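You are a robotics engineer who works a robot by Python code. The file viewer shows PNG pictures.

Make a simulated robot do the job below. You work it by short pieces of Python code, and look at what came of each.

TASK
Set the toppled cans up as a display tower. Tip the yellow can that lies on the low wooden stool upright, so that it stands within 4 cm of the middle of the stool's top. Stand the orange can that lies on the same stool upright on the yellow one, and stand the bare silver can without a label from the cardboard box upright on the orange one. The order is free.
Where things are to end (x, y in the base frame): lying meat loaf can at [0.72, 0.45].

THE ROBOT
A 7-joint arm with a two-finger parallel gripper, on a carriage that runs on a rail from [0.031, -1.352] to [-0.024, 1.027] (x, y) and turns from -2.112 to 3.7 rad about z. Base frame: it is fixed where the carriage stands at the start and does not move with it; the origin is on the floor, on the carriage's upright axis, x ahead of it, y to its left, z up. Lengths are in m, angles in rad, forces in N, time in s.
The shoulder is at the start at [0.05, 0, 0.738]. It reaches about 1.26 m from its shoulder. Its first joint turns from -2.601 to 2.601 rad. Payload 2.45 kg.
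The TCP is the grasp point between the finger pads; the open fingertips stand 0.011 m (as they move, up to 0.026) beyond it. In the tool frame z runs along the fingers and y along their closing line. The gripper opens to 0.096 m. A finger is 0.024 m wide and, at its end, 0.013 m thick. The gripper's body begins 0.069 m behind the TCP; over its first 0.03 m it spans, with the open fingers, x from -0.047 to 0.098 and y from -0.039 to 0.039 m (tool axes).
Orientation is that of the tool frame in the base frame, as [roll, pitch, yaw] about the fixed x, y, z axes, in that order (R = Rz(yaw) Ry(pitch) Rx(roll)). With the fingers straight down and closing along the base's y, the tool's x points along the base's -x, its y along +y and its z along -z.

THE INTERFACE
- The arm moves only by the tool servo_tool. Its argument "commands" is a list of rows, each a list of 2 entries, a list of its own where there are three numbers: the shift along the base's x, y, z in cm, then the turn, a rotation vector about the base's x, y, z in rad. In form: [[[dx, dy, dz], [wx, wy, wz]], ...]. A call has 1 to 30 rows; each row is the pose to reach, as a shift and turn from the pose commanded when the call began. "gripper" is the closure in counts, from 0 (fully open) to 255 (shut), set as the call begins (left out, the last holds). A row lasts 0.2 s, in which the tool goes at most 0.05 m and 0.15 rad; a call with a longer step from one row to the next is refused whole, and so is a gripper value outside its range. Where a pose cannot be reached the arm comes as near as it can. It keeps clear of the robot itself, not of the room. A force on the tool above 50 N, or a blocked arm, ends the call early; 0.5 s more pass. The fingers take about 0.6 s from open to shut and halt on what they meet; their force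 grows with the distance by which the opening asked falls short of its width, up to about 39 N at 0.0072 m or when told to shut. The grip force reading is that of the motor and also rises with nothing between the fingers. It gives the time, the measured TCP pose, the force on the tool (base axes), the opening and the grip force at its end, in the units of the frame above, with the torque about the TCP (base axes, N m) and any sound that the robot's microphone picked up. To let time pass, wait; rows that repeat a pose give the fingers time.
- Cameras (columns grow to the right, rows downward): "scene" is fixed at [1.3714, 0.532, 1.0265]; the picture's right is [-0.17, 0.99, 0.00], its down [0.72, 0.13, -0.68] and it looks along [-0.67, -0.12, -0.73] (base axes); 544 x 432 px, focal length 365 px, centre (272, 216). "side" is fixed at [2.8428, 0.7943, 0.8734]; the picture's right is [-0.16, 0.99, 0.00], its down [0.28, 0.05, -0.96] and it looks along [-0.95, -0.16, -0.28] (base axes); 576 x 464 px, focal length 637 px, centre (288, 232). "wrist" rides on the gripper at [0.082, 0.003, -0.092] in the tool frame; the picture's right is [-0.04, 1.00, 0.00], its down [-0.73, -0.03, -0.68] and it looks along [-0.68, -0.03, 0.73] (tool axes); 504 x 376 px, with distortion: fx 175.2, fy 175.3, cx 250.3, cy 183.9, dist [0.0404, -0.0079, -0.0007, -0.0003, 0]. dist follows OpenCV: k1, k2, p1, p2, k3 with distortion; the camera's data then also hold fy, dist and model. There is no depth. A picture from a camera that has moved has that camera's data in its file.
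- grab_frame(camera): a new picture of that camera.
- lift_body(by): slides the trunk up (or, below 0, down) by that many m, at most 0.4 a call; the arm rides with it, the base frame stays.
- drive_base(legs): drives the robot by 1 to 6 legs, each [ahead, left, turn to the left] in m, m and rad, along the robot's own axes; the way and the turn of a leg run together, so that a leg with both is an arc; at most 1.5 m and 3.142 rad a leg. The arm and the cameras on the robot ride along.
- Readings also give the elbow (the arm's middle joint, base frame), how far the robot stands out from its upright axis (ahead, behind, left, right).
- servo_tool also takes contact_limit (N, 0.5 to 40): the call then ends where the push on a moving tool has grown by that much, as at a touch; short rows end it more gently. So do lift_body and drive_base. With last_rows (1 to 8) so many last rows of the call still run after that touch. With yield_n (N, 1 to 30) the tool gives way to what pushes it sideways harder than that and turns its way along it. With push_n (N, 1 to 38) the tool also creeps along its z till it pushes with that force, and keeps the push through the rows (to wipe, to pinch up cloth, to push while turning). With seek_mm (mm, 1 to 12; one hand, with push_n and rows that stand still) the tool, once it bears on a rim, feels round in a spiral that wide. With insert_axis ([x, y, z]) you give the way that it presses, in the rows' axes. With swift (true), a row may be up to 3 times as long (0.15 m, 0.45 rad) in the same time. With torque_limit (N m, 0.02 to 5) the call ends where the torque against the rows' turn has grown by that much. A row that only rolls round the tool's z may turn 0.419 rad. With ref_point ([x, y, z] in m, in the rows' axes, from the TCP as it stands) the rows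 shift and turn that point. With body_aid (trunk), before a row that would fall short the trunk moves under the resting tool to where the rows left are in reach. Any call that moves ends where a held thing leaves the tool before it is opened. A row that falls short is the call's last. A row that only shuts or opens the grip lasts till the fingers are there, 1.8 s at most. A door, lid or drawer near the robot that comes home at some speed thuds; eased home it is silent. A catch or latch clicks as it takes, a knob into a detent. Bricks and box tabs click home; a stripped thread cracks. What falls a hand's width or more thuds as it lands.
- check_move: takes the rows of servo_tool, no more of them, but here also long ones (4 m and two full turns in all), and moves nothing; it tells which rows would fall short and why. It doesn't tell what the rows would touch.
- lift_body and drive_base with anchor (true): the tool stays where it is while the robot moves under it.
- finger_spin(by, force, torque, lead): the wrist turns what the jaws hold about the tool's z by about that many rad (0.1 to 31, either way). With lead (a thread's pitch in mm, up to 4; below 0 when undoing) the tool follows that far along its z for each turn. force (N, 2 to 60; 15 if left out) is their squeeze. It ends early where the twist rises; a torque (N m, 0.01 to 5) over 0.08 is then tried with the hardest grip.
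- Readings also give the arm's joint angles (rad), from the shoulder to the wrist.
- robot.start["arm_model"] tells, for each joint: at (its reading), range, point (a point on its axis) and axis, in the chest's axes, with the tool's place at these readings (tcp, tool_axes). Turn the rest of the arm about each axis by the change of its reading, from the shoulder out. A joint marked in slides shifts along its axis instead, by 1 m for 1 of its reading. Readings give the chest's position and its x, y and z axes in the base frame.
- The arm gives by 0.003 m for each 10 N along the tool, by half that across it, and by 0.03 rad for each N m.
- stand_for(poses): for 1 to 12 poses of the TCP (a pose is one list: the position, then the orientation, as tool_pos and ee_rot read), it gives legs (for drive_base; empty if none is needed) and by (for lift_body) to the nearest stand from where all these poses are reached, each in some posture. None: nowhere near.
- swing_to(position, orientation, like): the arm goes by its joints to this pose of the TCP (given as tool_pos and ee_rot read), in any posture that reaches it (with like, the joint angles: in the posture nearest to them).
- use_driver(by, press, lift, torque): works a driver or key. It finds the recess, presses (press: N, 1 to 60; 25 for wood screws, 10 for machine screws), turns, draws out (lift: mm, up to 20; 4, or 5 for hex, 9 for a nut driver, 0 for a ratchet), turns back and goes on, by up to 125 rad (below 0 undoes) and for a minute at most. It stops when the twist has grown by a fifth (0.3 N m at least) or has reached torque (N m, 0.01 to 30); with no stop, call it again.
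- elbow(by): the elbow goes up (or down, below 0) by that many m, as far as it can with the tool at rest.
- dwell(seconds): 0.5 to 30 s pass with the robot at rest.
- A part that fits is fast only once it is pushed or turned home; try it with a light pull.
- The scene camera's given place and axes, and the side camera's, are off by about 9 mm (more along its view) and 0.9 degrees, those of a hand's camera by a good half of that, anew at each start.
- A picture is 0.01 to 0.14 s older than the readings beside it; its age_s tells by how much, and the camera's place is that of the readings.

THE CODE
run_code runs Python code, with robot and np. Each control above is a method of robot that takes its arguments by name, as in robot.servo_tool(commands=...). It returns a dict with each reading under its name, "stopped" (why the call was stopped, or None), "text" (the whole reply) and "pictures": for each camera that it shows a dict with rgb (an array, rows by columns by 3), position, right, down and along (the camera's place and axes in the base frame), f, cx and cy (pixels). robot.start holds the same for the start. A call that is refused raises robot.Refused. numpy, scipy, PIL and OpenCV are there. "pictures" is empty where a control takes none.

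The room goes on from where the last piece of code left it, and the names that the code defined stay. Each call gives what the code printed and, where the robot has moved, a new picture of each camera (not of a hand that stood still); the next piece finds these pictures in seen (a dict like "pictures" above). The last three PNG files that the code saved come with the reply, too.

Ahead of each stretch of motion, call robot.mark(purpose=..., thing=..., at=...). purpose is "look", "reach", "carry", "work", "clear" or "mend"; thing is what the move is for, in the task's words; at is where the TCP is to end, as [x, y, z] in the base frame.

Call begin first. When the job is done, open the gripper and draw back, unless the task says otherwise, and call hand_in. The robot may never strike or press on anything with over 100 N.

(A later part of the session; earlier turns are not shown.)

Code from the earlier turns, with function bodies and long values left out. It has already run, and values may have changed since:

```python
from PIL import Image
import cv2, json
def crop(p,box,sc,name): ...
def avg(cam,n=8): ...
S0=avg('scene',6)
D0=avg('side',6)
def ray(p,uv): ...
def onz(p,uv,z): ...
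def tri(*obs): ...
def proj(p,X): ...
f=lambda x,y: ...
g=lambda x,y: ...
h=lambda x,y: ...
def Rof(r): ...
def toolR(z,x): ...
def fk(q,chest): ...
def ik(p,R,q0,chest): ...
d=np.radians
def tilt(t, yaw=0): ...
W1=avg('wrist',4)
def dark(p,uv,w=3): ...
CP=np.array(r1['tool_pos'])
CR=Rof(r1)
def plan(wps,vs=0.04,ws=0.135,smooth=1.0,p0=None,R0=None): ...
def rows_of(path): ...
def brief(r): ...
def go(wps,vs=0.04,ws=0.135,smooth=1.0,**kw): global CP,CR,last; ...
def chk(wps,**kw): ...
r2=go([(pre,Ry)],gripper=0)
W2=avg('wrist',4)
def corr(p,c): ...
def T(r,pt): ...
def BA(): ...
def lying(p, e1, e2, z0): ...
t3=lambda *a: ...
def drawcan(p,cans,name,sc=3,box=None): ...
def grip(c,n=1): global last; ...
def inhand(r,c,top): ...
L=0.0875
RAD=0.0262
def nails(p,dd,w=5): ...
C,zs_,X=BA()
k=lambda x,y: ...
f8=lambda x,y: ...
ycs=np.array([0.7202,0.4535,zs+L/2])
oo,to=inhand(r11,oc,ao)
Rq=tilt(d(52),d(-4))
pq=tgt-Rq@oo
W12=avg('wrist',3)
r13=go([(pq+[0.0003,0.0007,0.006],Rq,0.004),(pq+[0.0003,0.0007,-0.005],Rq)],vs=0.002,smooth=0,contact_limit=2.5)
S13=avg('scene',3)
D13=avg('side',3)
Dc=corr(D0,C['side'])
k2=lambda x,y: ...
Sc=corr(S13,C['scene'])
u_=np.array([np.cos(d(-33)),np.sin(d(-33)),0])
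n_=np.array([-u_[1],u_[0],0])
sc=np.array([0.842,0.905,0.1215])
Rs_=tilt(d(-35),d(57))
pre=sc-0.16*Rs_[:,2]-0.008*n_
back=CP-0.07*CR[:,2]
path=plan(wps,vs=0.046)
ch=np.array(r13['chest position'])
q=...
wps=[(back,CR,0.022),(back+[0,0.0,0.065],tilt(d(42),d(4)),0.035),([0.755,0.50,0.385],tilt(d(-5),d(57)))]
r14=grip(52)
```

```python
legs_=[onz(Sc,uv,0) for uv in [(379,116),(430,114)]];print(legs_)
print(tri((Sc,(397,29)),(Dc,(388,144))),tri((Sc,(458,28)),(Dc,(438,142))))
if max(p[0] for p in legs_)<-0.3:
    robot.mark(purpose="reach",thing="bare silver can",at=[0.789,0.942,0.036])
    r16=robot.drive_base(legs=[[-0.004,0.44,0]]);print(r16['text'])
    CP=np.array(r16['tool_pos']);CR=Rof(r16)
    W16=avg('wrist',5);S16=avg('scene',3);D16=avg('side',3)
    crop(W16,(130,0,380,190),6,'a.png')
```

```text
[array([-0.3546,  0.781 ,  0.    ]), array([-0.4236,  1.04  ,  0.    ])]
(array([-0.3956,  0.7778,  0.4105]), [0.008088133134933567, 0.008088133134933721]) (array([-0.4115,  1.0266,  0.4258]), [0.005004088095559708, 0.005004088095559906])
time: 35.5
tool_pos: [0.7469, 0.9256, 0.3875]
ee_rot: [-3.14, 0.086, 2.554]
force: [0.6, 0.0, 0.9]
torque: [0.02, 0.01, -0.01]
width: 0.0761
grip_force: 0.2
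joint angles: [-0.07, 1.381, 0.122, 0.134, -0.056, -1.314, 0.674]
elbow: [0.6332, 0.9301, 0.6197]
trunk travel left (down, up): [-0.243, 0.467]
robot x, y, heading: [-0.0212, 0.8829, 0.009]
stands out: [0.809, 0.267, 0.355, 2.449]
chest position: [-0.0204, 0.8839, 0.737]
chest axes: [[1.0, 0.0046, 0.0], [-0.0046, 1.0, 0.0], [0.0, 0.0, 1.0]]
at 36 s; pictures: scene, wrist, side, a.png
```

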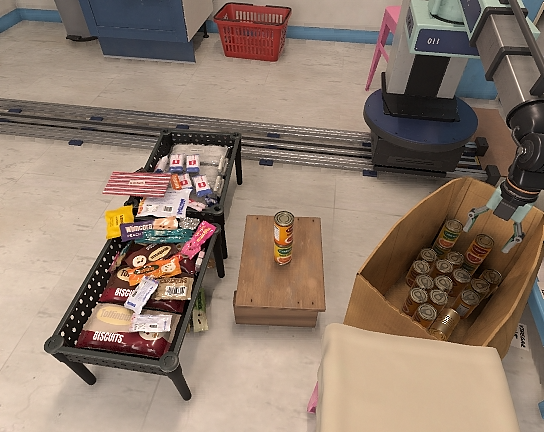

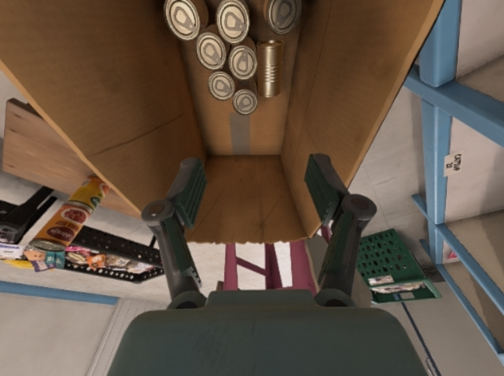

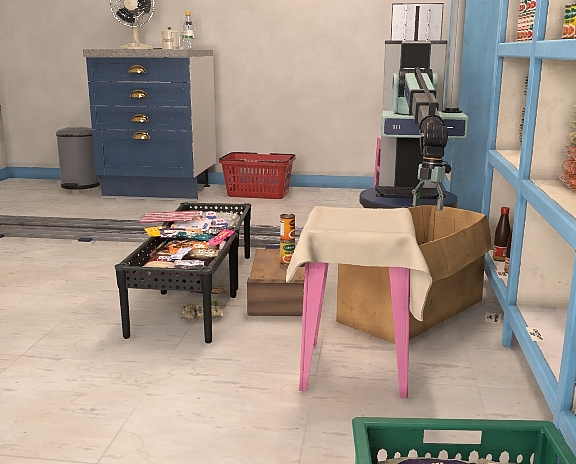

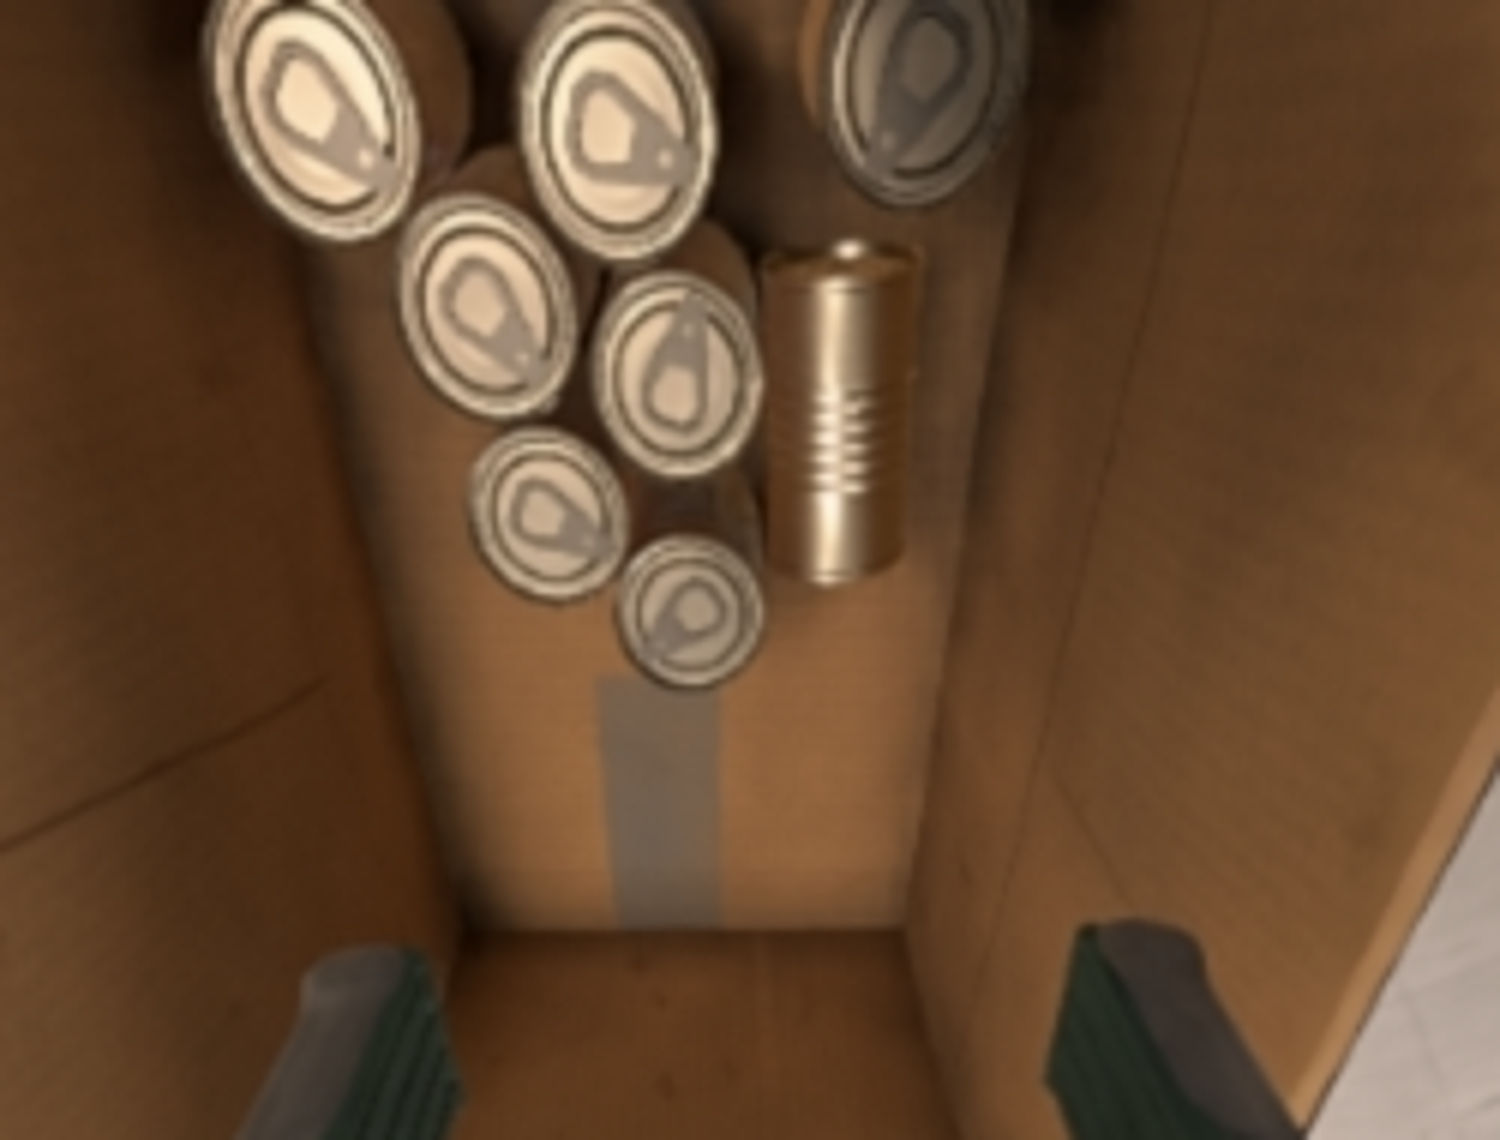

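```python
Wc=corr(W16,C['wrist']);Sc=corr(S16,C['scene'])
w=lambda x,y:(130+x/6,y/6)
lids={'A':((690,610),(375,515)),'B':((678,375),(490,372)),'E':((548,515),(290,352)),'F':((488,308),(535,235)),'G':((617,128),(720,155)),'C':((928,75),(805,372))}
u_=np.array([np.cos(d(-35.5)),np.sin(d(-35.5)),0]);n_=np.array([-u_[1],u_[0],0])
UN=lambda p:np.array([p@u_,p@n_,p[2]])
LID={}
for k_,(a,b) in lids.items():
    Xp,e=tri((Wc,w(*a)),(Sc,k2(*b)));LID[k_]=Xp;print(k_,Xp,UN(Xp),e[0])
for z0 in (0.004,0.008):
    c,a,r_,_=lying(Wc,[w(760,275),w(765,555)],[w(921,265),w(903,555)],z0);print(UN(c),np.degrees(np.arctan2(a[1],a[0])),r_)
    print('ends',UN(onz(Wc,w(838,287),z0+0.053)),UN(onz(Wc,w(830,587),z0+0.053)),UN(onz(Wc,w(848,238),z0)))
    print('wall',[UN(onz(Wc,w(*p),z0)) for p in [(1022,200),(985,400),(955,600),(903,928),(465,930),(385,590)]])
print('rim',[UN(onz(Wc,p,0.307)) for p in [(445,0),(410,72),(380,128),(350,183),(0,68),(70,158),(140,213)]])
print('crease',[UN(onz(Wc,w(*p),0.1)) for p in [(1210,10),(1040,780)]])
def ortho(p,z,name,ur=(-0.05,0.36),nr=(1.02,1.33),res=0.0004):
    U,N=np.meshgrid(np.arange(*ur,res),np.arange(*nr,res),indexing='ij')
    Pn=U[...,None]*u_+N[...,None]*n_+[0,0,z];uv=proj(p,Pn.reshape(-1,3)).reshape(*U.shape,2).astype(np.float32)-0.5
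    im=cv2.remap(np.asarray(p['rgb'],np.float32),uv[...,0],uv[...,1],cv2.INTER_CUBIC)
    Image.fromarray((255*(np.clip(im,0,255)/255)**0.7).astype(np.uint8)).save(name)
ortho(Wc,0.033,'a.png')
crop(W16,(225,20,305,120),10,'b.png')
crop(S16,(455,130,544,260),8,'c.png')
```

```text
A [0.7928 0.8754 0.0927] [0.137  1.173  0.0927] 0.0007656397590411852
B [0.7381 0.9131 0.0906] [0.0707 1.172  0.0906] 0.001417893521747974
E [0.743  0.8564 0.0923] [0.1075 1.1286 0.0923] 0.0013948235100480768
F [0.7035 0.9027 0.1312] [0.0485 1.1434 0.1312] 0.01921277779548684
G [0.6919 0.949  0.1575] [0.0123 1.1744 0.1575] 0.013096081519446676
C [0.7249 1.001  0.0948] [0.0089 1.2358 0.0948] 0.0006610382600626156
[0.0998 1.2246 0.0302] -32.42213330219659 0.026238101104358657
ends [0.0567 1.2196 0.057 ] [0.144  1.2236 0.057 ] [0.0533 1.2268 0.004 ]
wall [array([0.0444, 1.2835, 0.004 ]), array([0.0997, 1.2818, 0.004 ]), array([0.1707, 1.2824, 0.004 ]), array([0.3435, 1.2821, 0.004 ]), array([0.343 , 1.0423, 0.004 ]), array([0.1655, 1.0424, 0.004 ])]
[0.0987 1.2242 0.034 ] -32.42213329811193 0.0260106648971604
ends [0.0559 1.2192 0.061 ] [0.1424 1.2232 0.061 ] [0.0527 1.2264 0.008 ]
wall [array([0.0439, 1.2827, 0.008 ]), array([0.0986, 1.2809, 0.008 ]), array([0.1691, 1.2815, 0.008 ]), array([0.3404, 1.2812, 0.008 ]), array([0.3399, 1.0435, 0.008 ]), array([0.1639, 1.0436, 0.008 ])]
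rim [array([-0.0094,  1.3021,  0.307 ]), array([0.0287, 1.3065, 0.307 ]), array([0.0759, 1.3095, 0.307 ]), array([0.155 , 1.3135, 0.307 ]), array([0.0255, 0.9949, 0.307 ]), array([0.111 , 0.9819, 0.307 ]), array([0.2219, 1.0064, 0.307 ])]
crease [array([-0.0012,  1.2997,  0.1   ]), array([0.1985, 1.3049, 0.1   ])]
at 36 s; pictures: a.png, b.png, c.png
```

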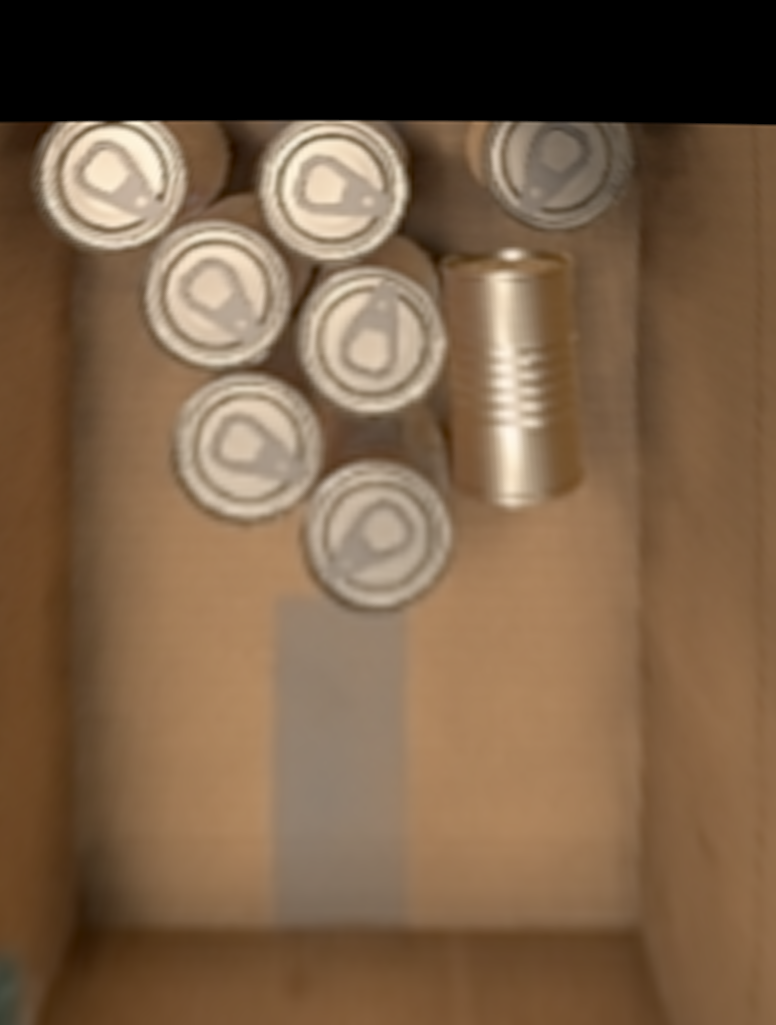

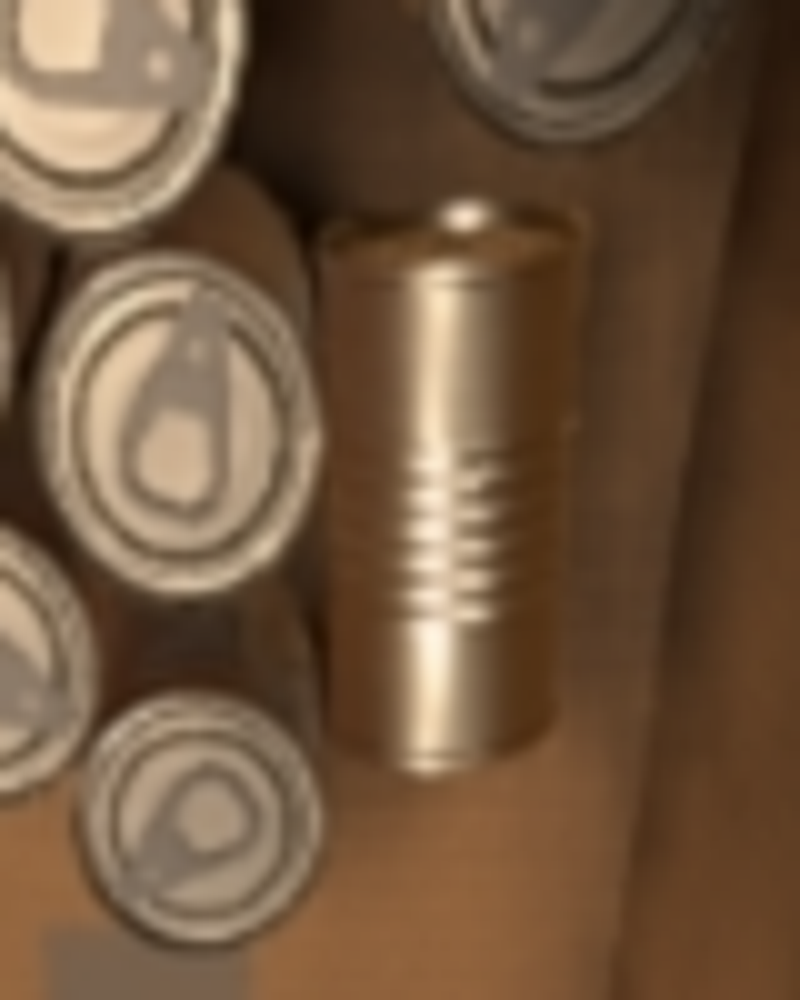

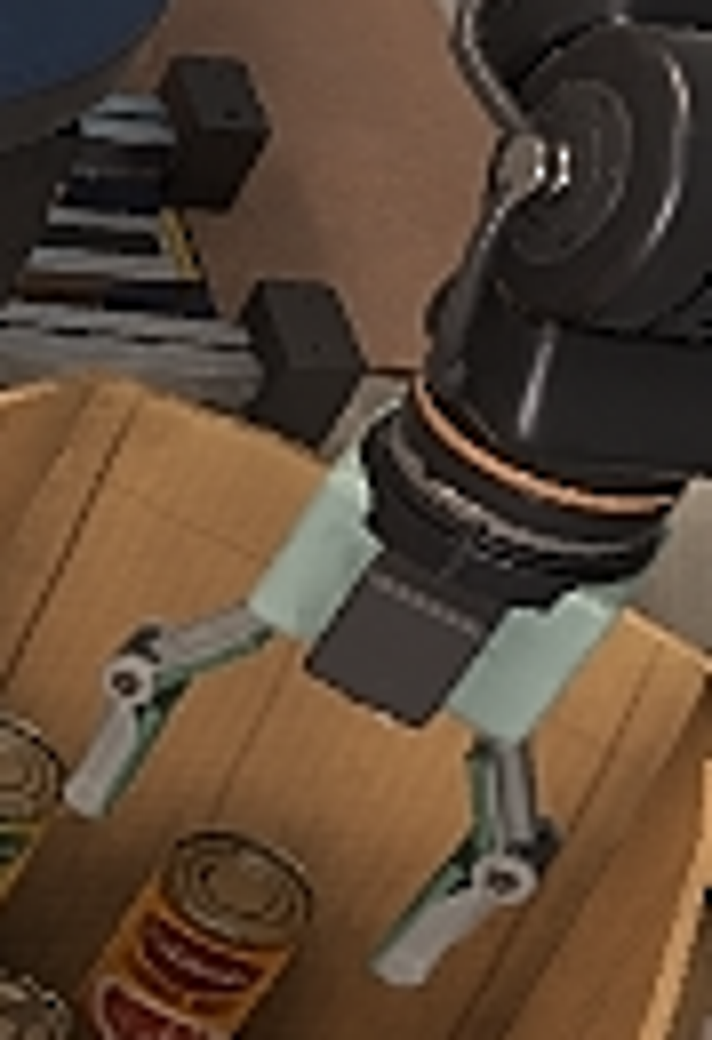

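```python
Wt=corr(W2,C['wrist']);R2=Rof(r2)
def intool(uv,x):
    o,dd=ray(Wt,uv);o=R2.T@(o-np.array(r2['tool_pos']));dd=R2.T@dd;return o+dd*(x-o[0])/dd[0]
for nm,uv,x in [('knuckle c',(385,668),0.014),('knuckle out',(333,685),0.014),('tip back',(492,505),0.011),('base back',(425,630),0.011),('R knuckle out',(1230,665),0.014)]: print(nm,intool((uv[0]/3,uv[1]/3),x))
B3=lambda u,n,z:u*u_+n*n_+np.array([0,0,z])
Rv=tilt(0,d(56))
wps=[(B3(0.085,1.205,0.24),tilt(d(-2),d(56))),(B3(0.095,1.225,0.135),Rv,0.03)]
chk(wps)
robot.mark(purpose="reach",thing="bare silver can",at=B3(0.095,1.227,0.082).tolist())
r17=go(wps,gripper=216)
W17=avg('wrist',5);S17=avg('scene',3);D17=avg('side',3)
sa=np.array([np.cos(d(-32.4)),np.sin(d(-32.4)),0]);sc=B3(0.100,1.224,0.0303)
up=[0,0,1]
drawcan(corr(W17,C['wrist']),[(sc,sa,RAD,L)]+[(LID[k_]*[1,1,0]+[0,0,0.048],up,RAD,L) for k_ in 'AB'],'a.png',3)
crop(S17,(400,170,544,360),6,'b.png')
crop(D17,(390,140,510,260),8,'c.png')
```

```text
knuckle c [ 0.014  -0.0586 -0.0378]
knuckle out [ 0.014  -0.0649 -0.0406]
tip back [ 0.011  -0.0599  0.0075]
base back [ 0.011  -0.0585 -0.0279]
R knuckle out [ 0.014   0.0661 -0.0409]
every row is in reach
time: 38.0
tool_pos: [0.7894, 0.9414, 0.1344]
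ee_rot: [-3.141, 0.005, 2.549]
force: [0.5, -0.4, 0.0]
torque: [0.01, 0.03, 0.02]
width: 0.0154
grip_force: 0.2
joint angles: [-0.072, 1.1, 0.192, 0.202, -0.003, -1.096, 0.672]
elbow: [0.6995, 0.9346, 0.3938]
joints allow a turn about the tool's z of: [2.269, -3.665]
trunk travel left (down, up): [-0.243, 0.467]
robot x, y, heading: [-0.0213, 0.8834, 0.009]
stands out: [0.857, 0.267, 0.355, 2.449]
chest position: [-0.0205, 0.8844, 0.737]
chest axes: [[1.0, 0.0046, 0.0], [-0.0046, 1.0, 0.0], [0.0, 0.0, 1.0]]
rows 10 err [ 0.0007 -0.0007 -0.0006] [-0.0033 -0.0038  0.0008]
at 38 s; pictures: scene, wrist, side, a.png, b.png, c.png
```

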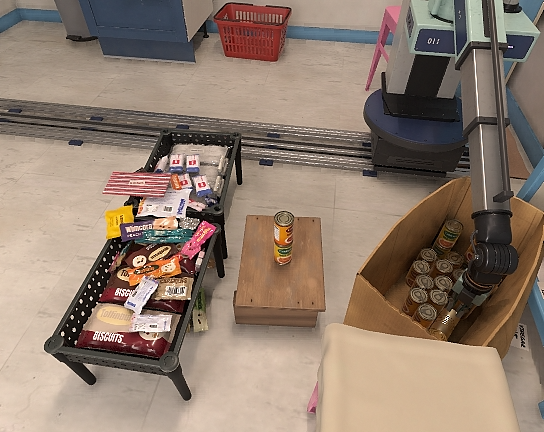

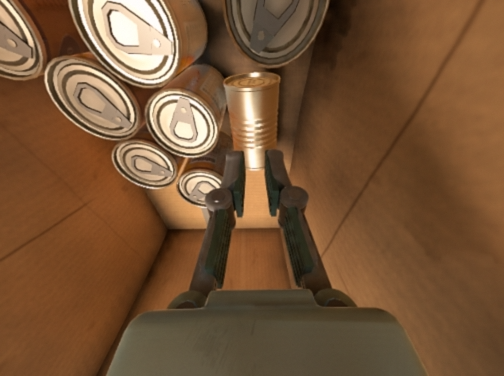

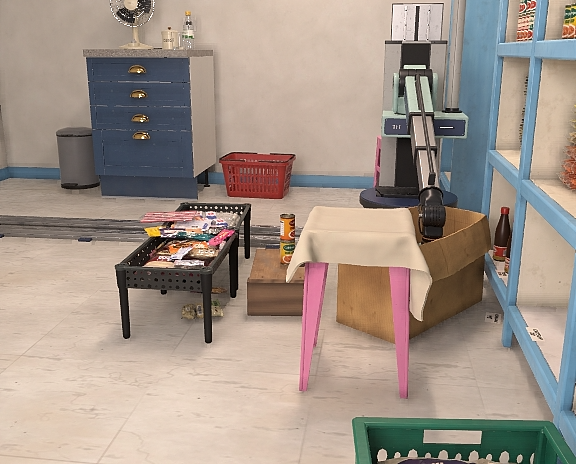

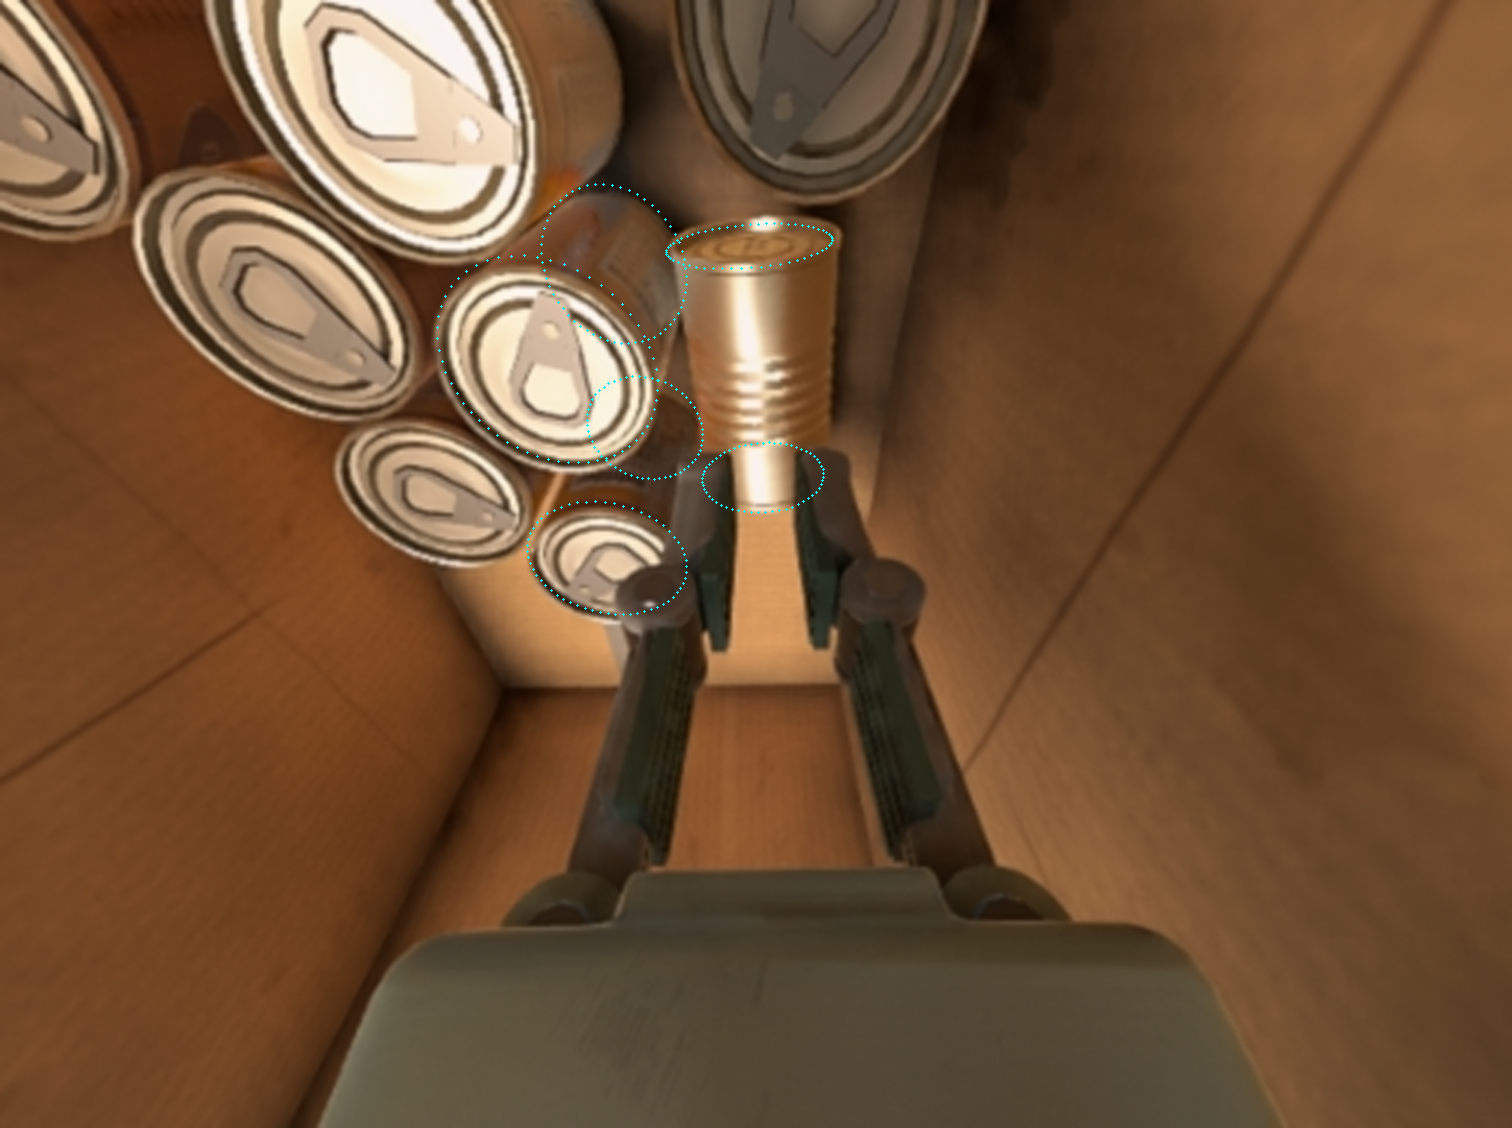

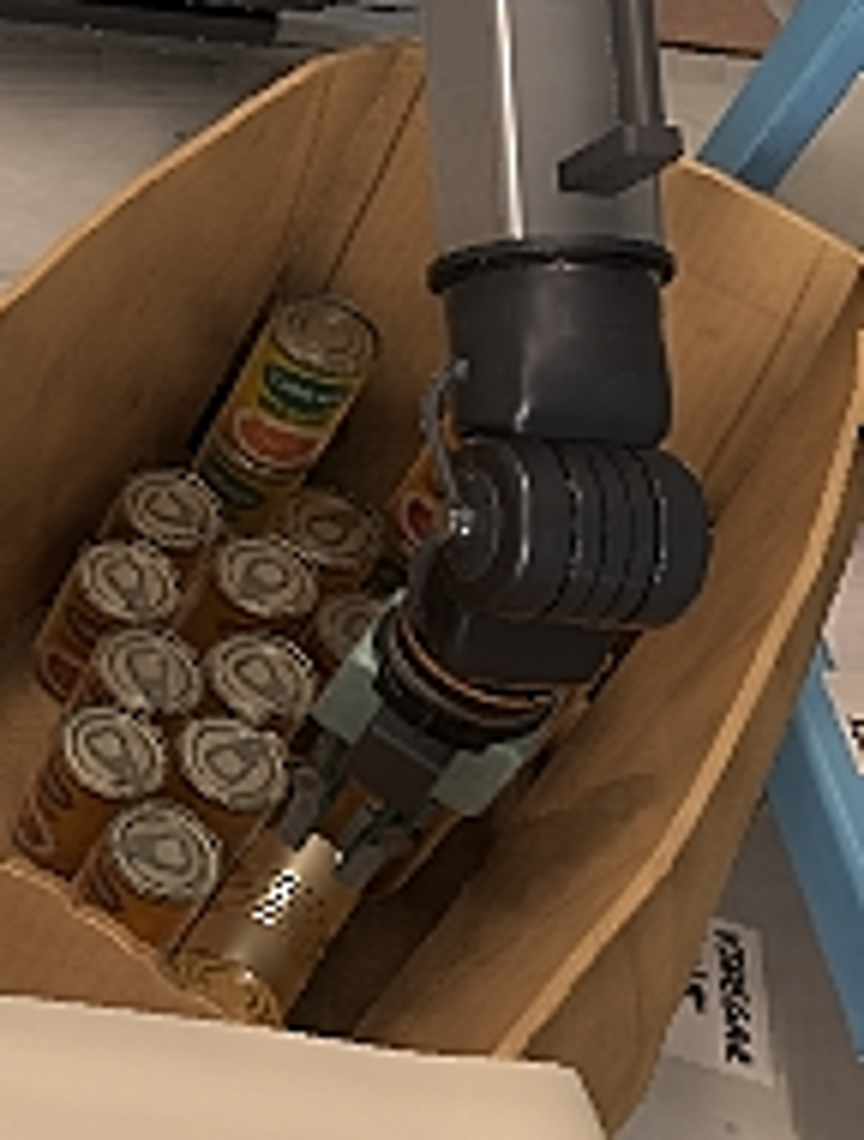

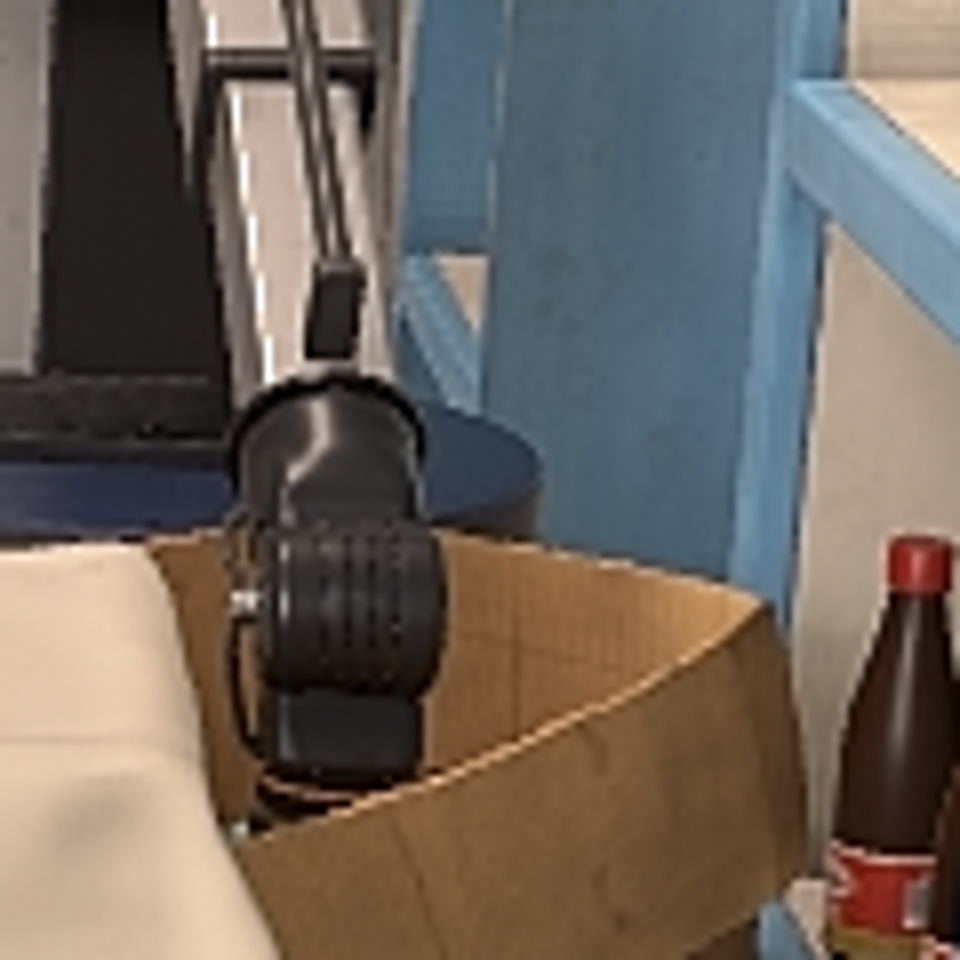

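```python
crop(W17,(215,60,290,105),14,'a.png')
robot.mark(purpose="reach",thing="bare silver can",at=B3(0.095,1.2255,0.082).tolist())
r18=go([(B3(0.094,1.2255,0.088),Rv,0.005),(B3(0.094,1.2255,0.074),Rv,0.0025)],smooth=0,contact_limit=4)
print(UN(np.array(r18['tool_pos'])))
W18=avg('wrist',5)
crop(W18,(0,0,504,376),2,'b.png')
crop(W18,(195,85,315,205),9,'c.png')
```

```text
time: 41.3
tool_pos: [0.7863, 0.9442, 0.0846]
ee_rot: [-3.141, 0.003, 2.549]
force: [-0.8, -0.5, 1.4]
torque: [-0.02, -0.03, -0.02]
width: 0.0147
grip_force: 0.1
joint angles: [-0.075, 1.049, 0.202, 0.213, -0.003, -1.047, 0.675]
elbow: [0.6995, 0.9379, 0.3491]
joints allow a turn about the tool's z of: [2.269, -3.665]
trunk travel left (down, up): [-0.243, 0.467]
robot x, y, heading: [-0.0213, 0.8834, 0.009]
stands out: [0.856, 0.267, 0.355, 2.449]
chest position: [-0.0205, 0.8844, 0.7369]
chest axes: [[1.0, 0.0047, 0.0001], [-0.0047, 1.0, 0.0], [-0.0001, 0.0, 1.0]]
stopped in row 14: the force on the tool changed by as much as was asked; the commanded pose now lies on the row's line, as far along as the tool got
rows 16 err [-0.0019  0.0011  0.0106] [-0.0022 -0.0022  0.0008]
[0.0918 1.2253 0.0846]
at 41 s; pictures: scene, wrist, side, a.png, b.png, c.png
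```

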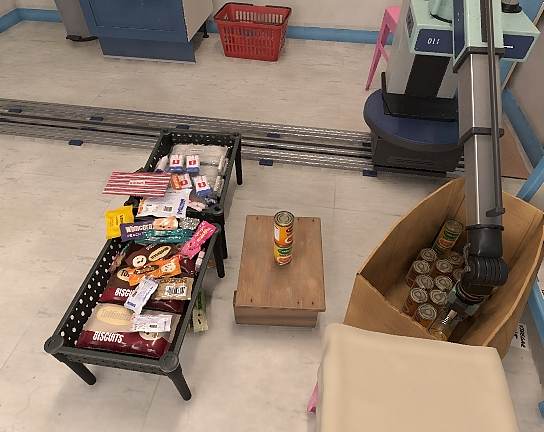

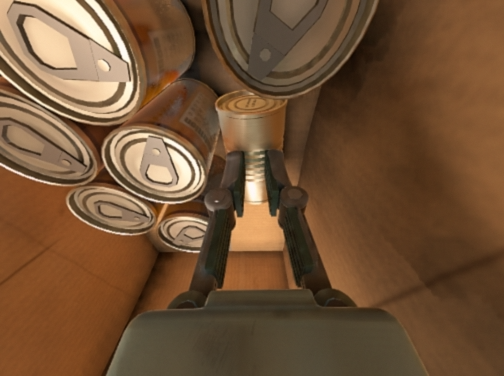

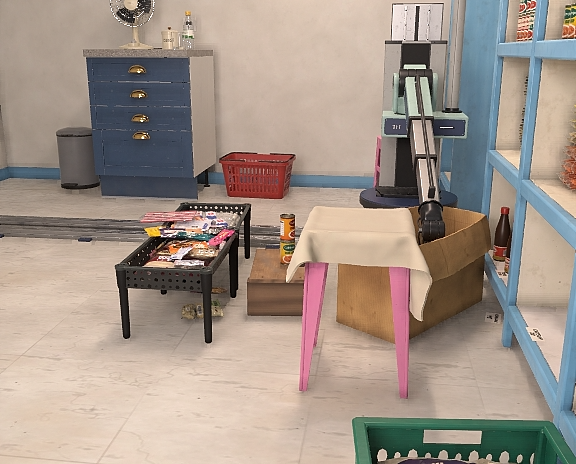

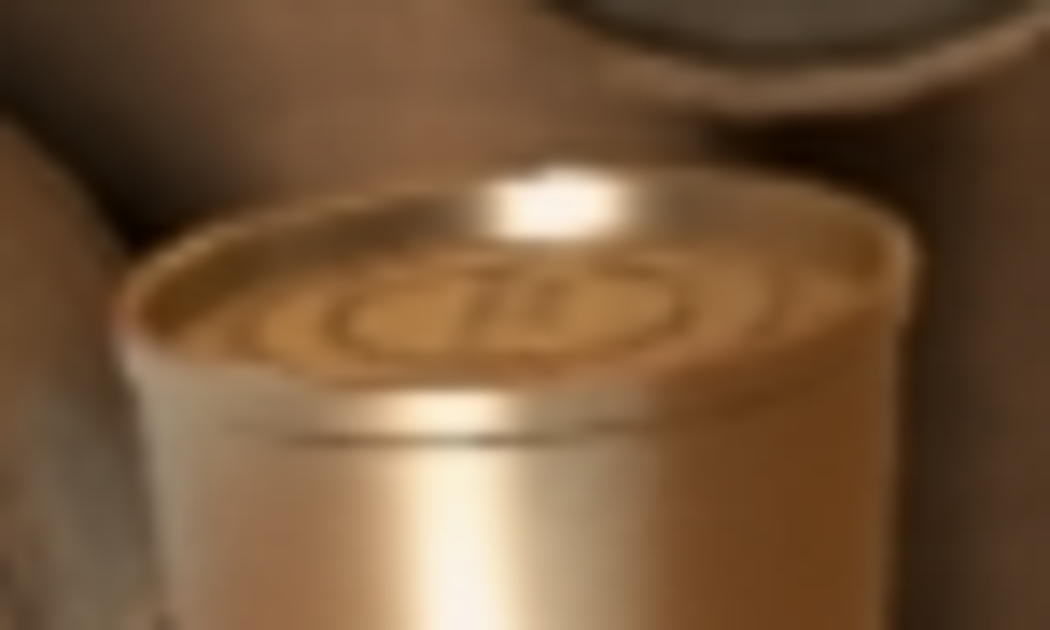

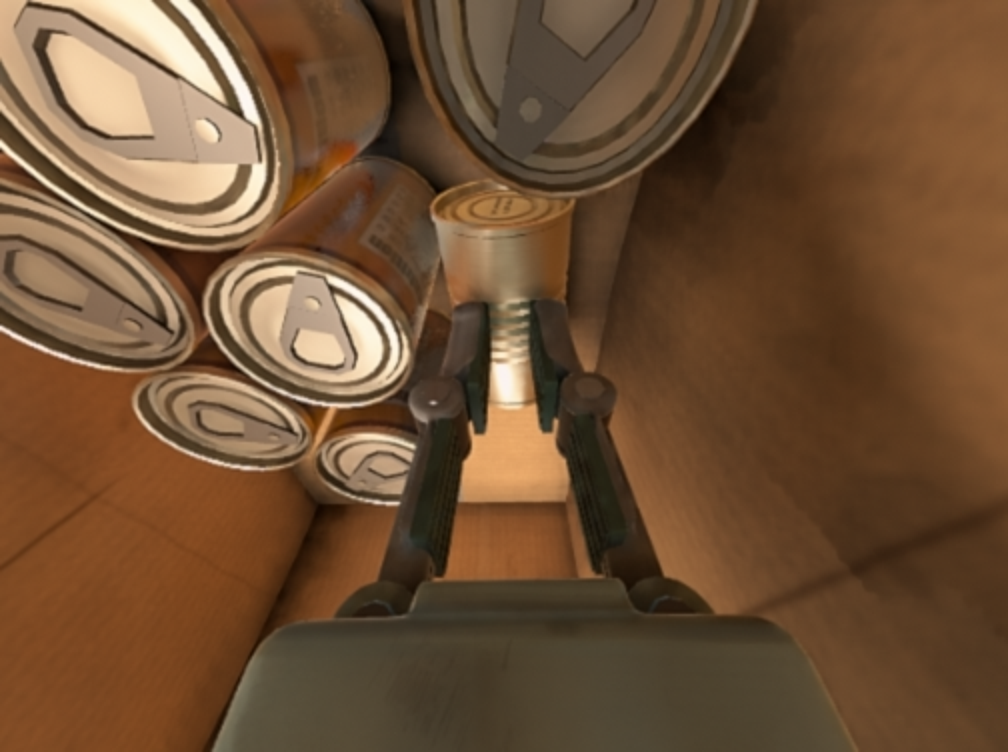

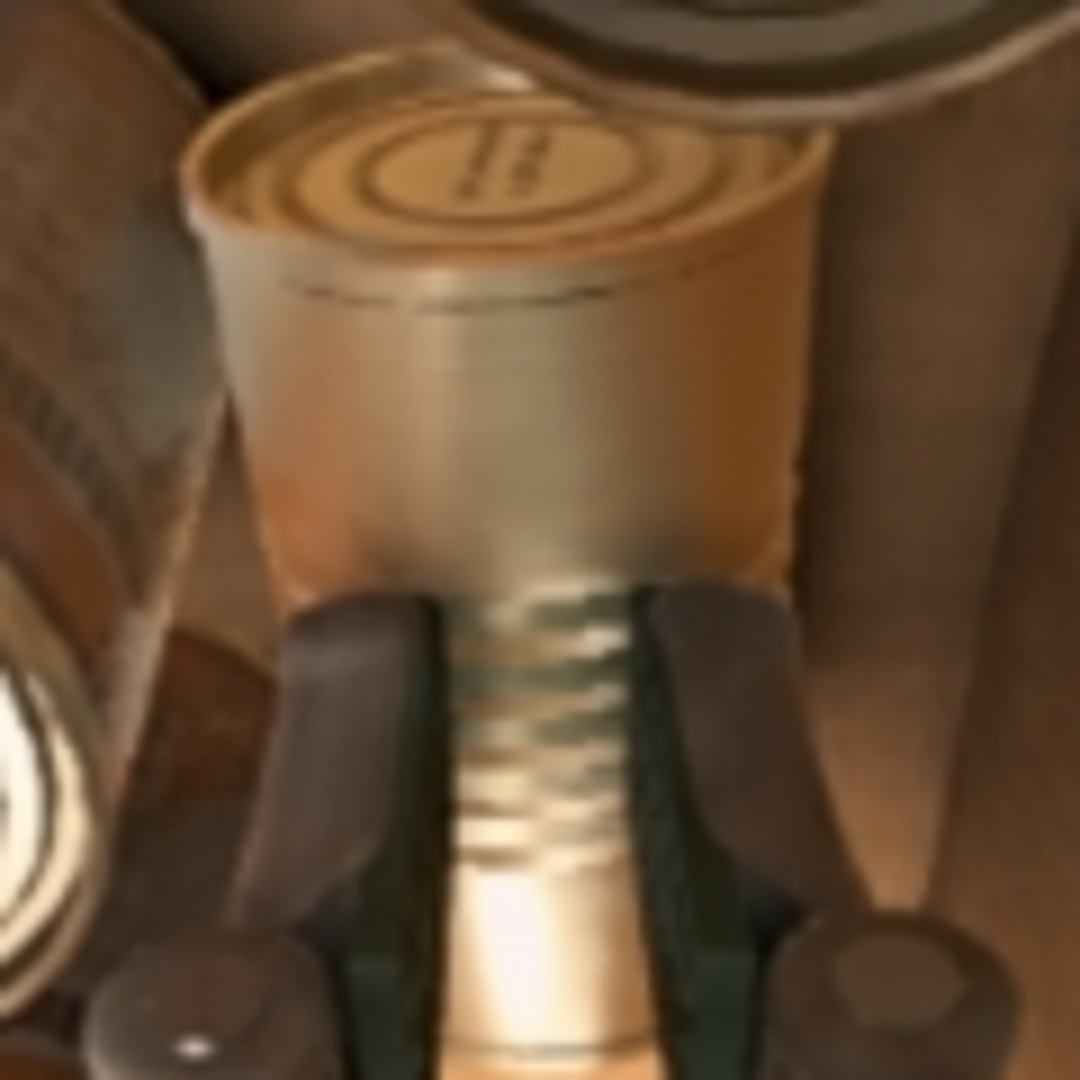

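```python
endp=CP+0.086*u_+0.0015*n_
robot.mark(purpose="work",thing="bare silver can",at=endp.tolist())
path=[(CP.copy(),CR)]+plan([(CP+0.02*u_+0.0015*n_,CR,0.007),(endp,CR,0.01)],smooth=0.8)
r19=robot.servo_tool(commands=rows_of(path),push_n=9);print(r19['text'])
CP=np.array(r19['tool_pos']);print(UN(CP))
W19=avg('wrist',5)
crop(W19,(0,0,504,376),3,'b.png')
```

```text
time: 44.4
tool_pos: [0.8567, 0.8943, 0.0846]
ee_rot: [3.141, -0.001, 2.547]
force: [-3.7, 2.2, 8.8]
torque: [0.05, 0.05, 0.01]
width: 0.0155
grip_force: 0.4
joint angles: [-0.007, 1.084, 0.234, 0.244, 0.002, -1.086, 0.606]
elbow: [0.7688, 0.8947, 0.3474]
joints allow a turn about the tool's z of: [2.269, -3.491]
trunk travel left (down, up): [-0.243, 0.467]
robot x, y, heading: [-0.0213, 0.8834, 0.009]
stands out: [0.926, 0.267, 0.355, 2.449]
chest position: [-0.0209, 0.8844, 0.737]
chest axes: [[1.0, 0.0047, 0.0007], [-0.0047, 1.0, 0.0], [-0.0007, 0.0, 1.0]]
[0.1781 1.2256 0.0846]
at 44 s; pictures: scene, wrist, side, b.png
```

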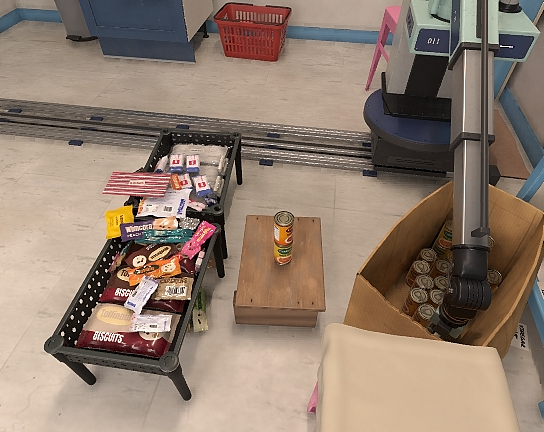

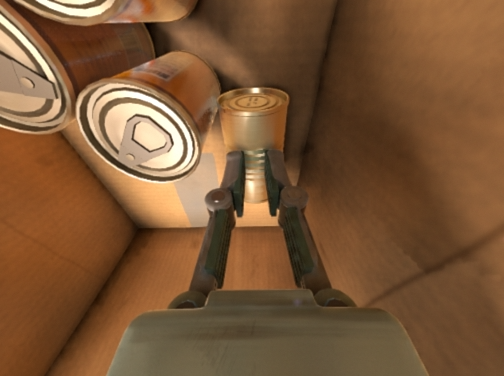

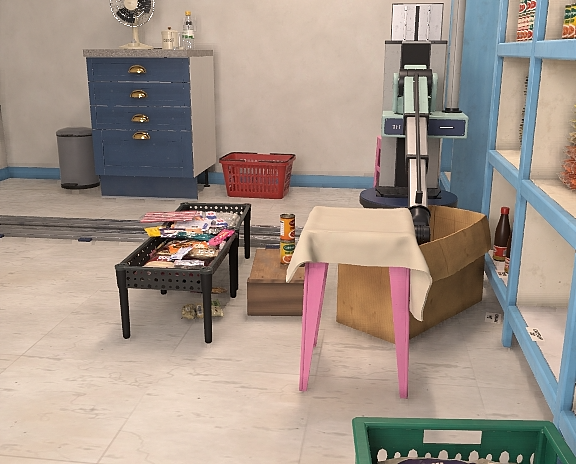

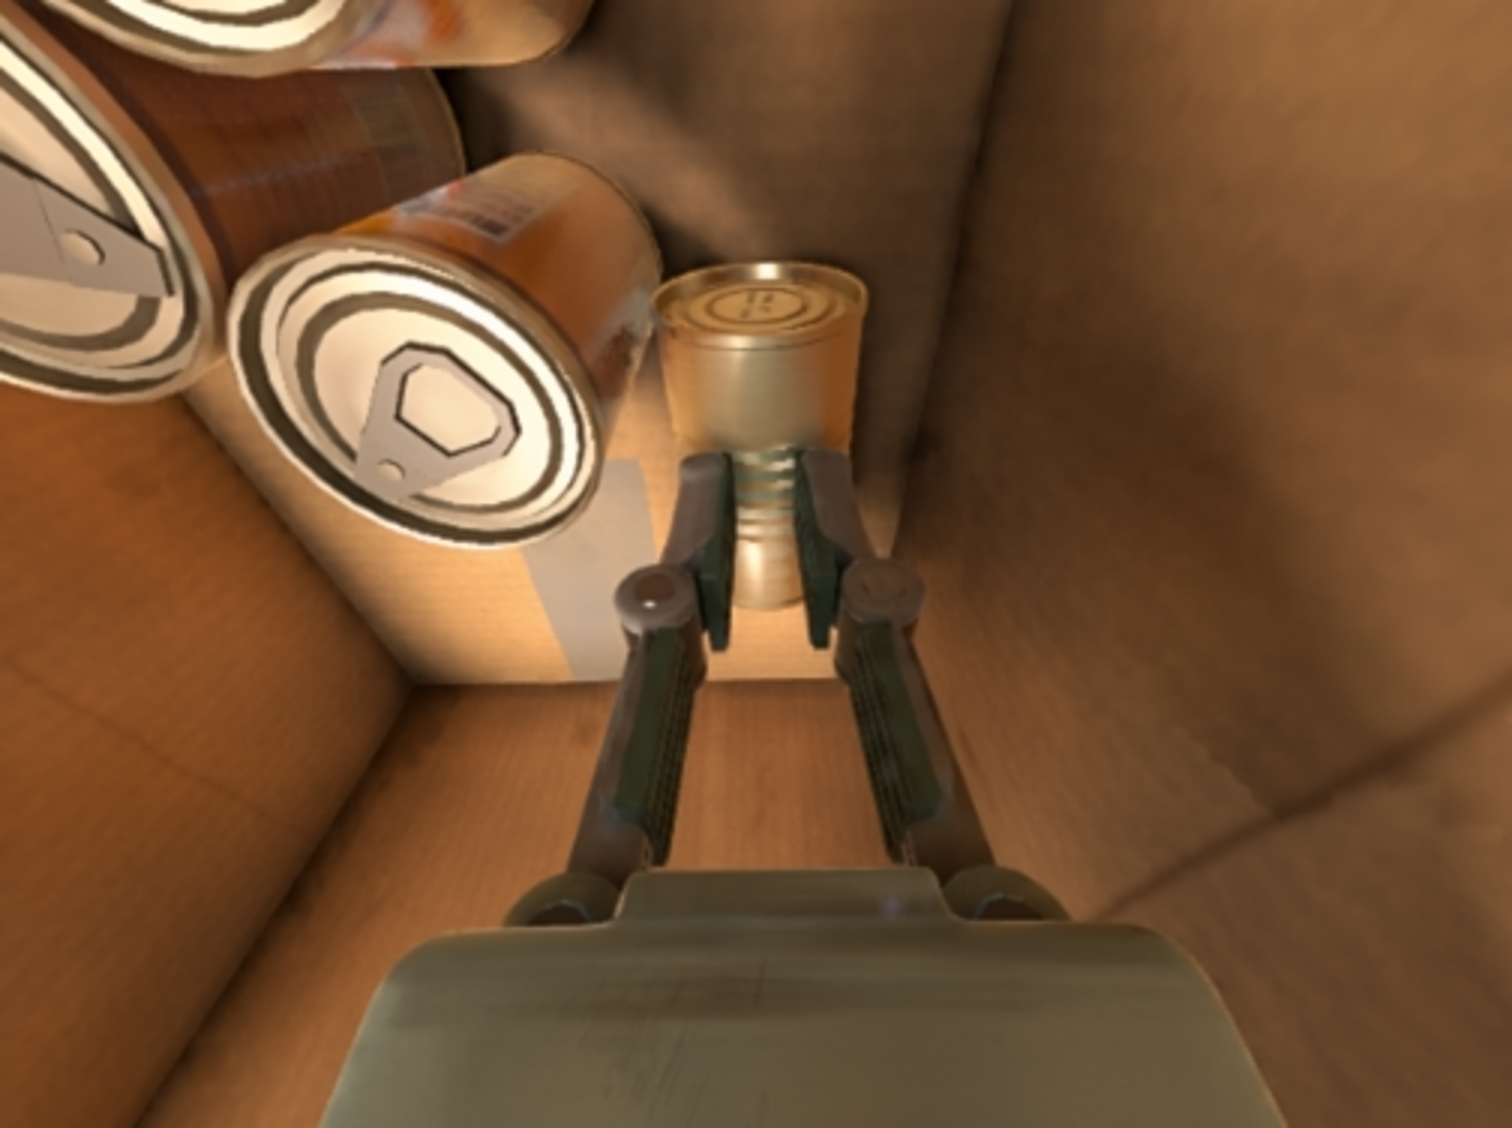

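```python
robot.mark(purpose="reach",thing="bare silver can",at=B3(0.19,1.225,0.036).tolist())
r20=go([(CP+[0,0,0.008],CR)],vs=0.004,smooth=0)
CP=np.array(r20['tool_pos']);print(UN(CP))
W20=avg('wrist',5);Wc=corr(W20,C['wrist'])
sa=np.array([np.cos(d(-34)),np.sin(d(-34)),0]);sc=B3(0.184,1.2255,0.033)
drawcan(Wc,[(sc,sa,RAD,L)]+[(LID[k_]*[1,1,0]+[0,0,0.0505],up,RAD,L) for k_ in 'AE'],'a.png',3)
print('wall',[UN(onz(Wc,(x/3,y/3),0.007)) for x,y in [(1010,20),(958,260),(915,450),(415,684)]])
```

```text
time: 45.2
tool_pos: [0.8592, 0.8952, 0.0868]
ee_rot: [-3.14, 0.002, 2.548]
force: [-0.3, 0.4, -0.6]
torque: [-0.01, 0.01, -0.02]
width: 0.0155
grip_force: 0.1
joint angles: [-0.007, 1.089, 0.232, 0.243, -0.002, -1.087, 0.607]
elbow: [0.7701, 0.8935, 0.3507]
joints allow a turn about the tool's z of: [2.269, -3.491]
trunk travel left (down, up): [-0.243, 0.467]
robot x, y, heading: [-0.0213, 0.8833, 0.009]
stands out: [0.927, 0.267, 0.355, 2.449]
chest position: [-0.0205, 0.8843, 0.7369]
chest axes: [[1.0, 0.0045, 0.0], [-0.0045, 1.0, 0.0], [0.0, 0.0, 1.0]]
rows 2 err [ 0.0025  0.0009 -0.0058] [-0.0003  0.0014 -0.001 ]
[0.1796 1.2277 0.0868]
wall [array([0.0952, 1.2805, 0.007 ]), array([0.1411, 1.2816, 0.007 ]), array([0.2019, 1.2821, 0.007 ]), array([0.3444, 1.0404, 0.007 ])]
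at 45 s; pictures: scene, wrist, side, a.png
```

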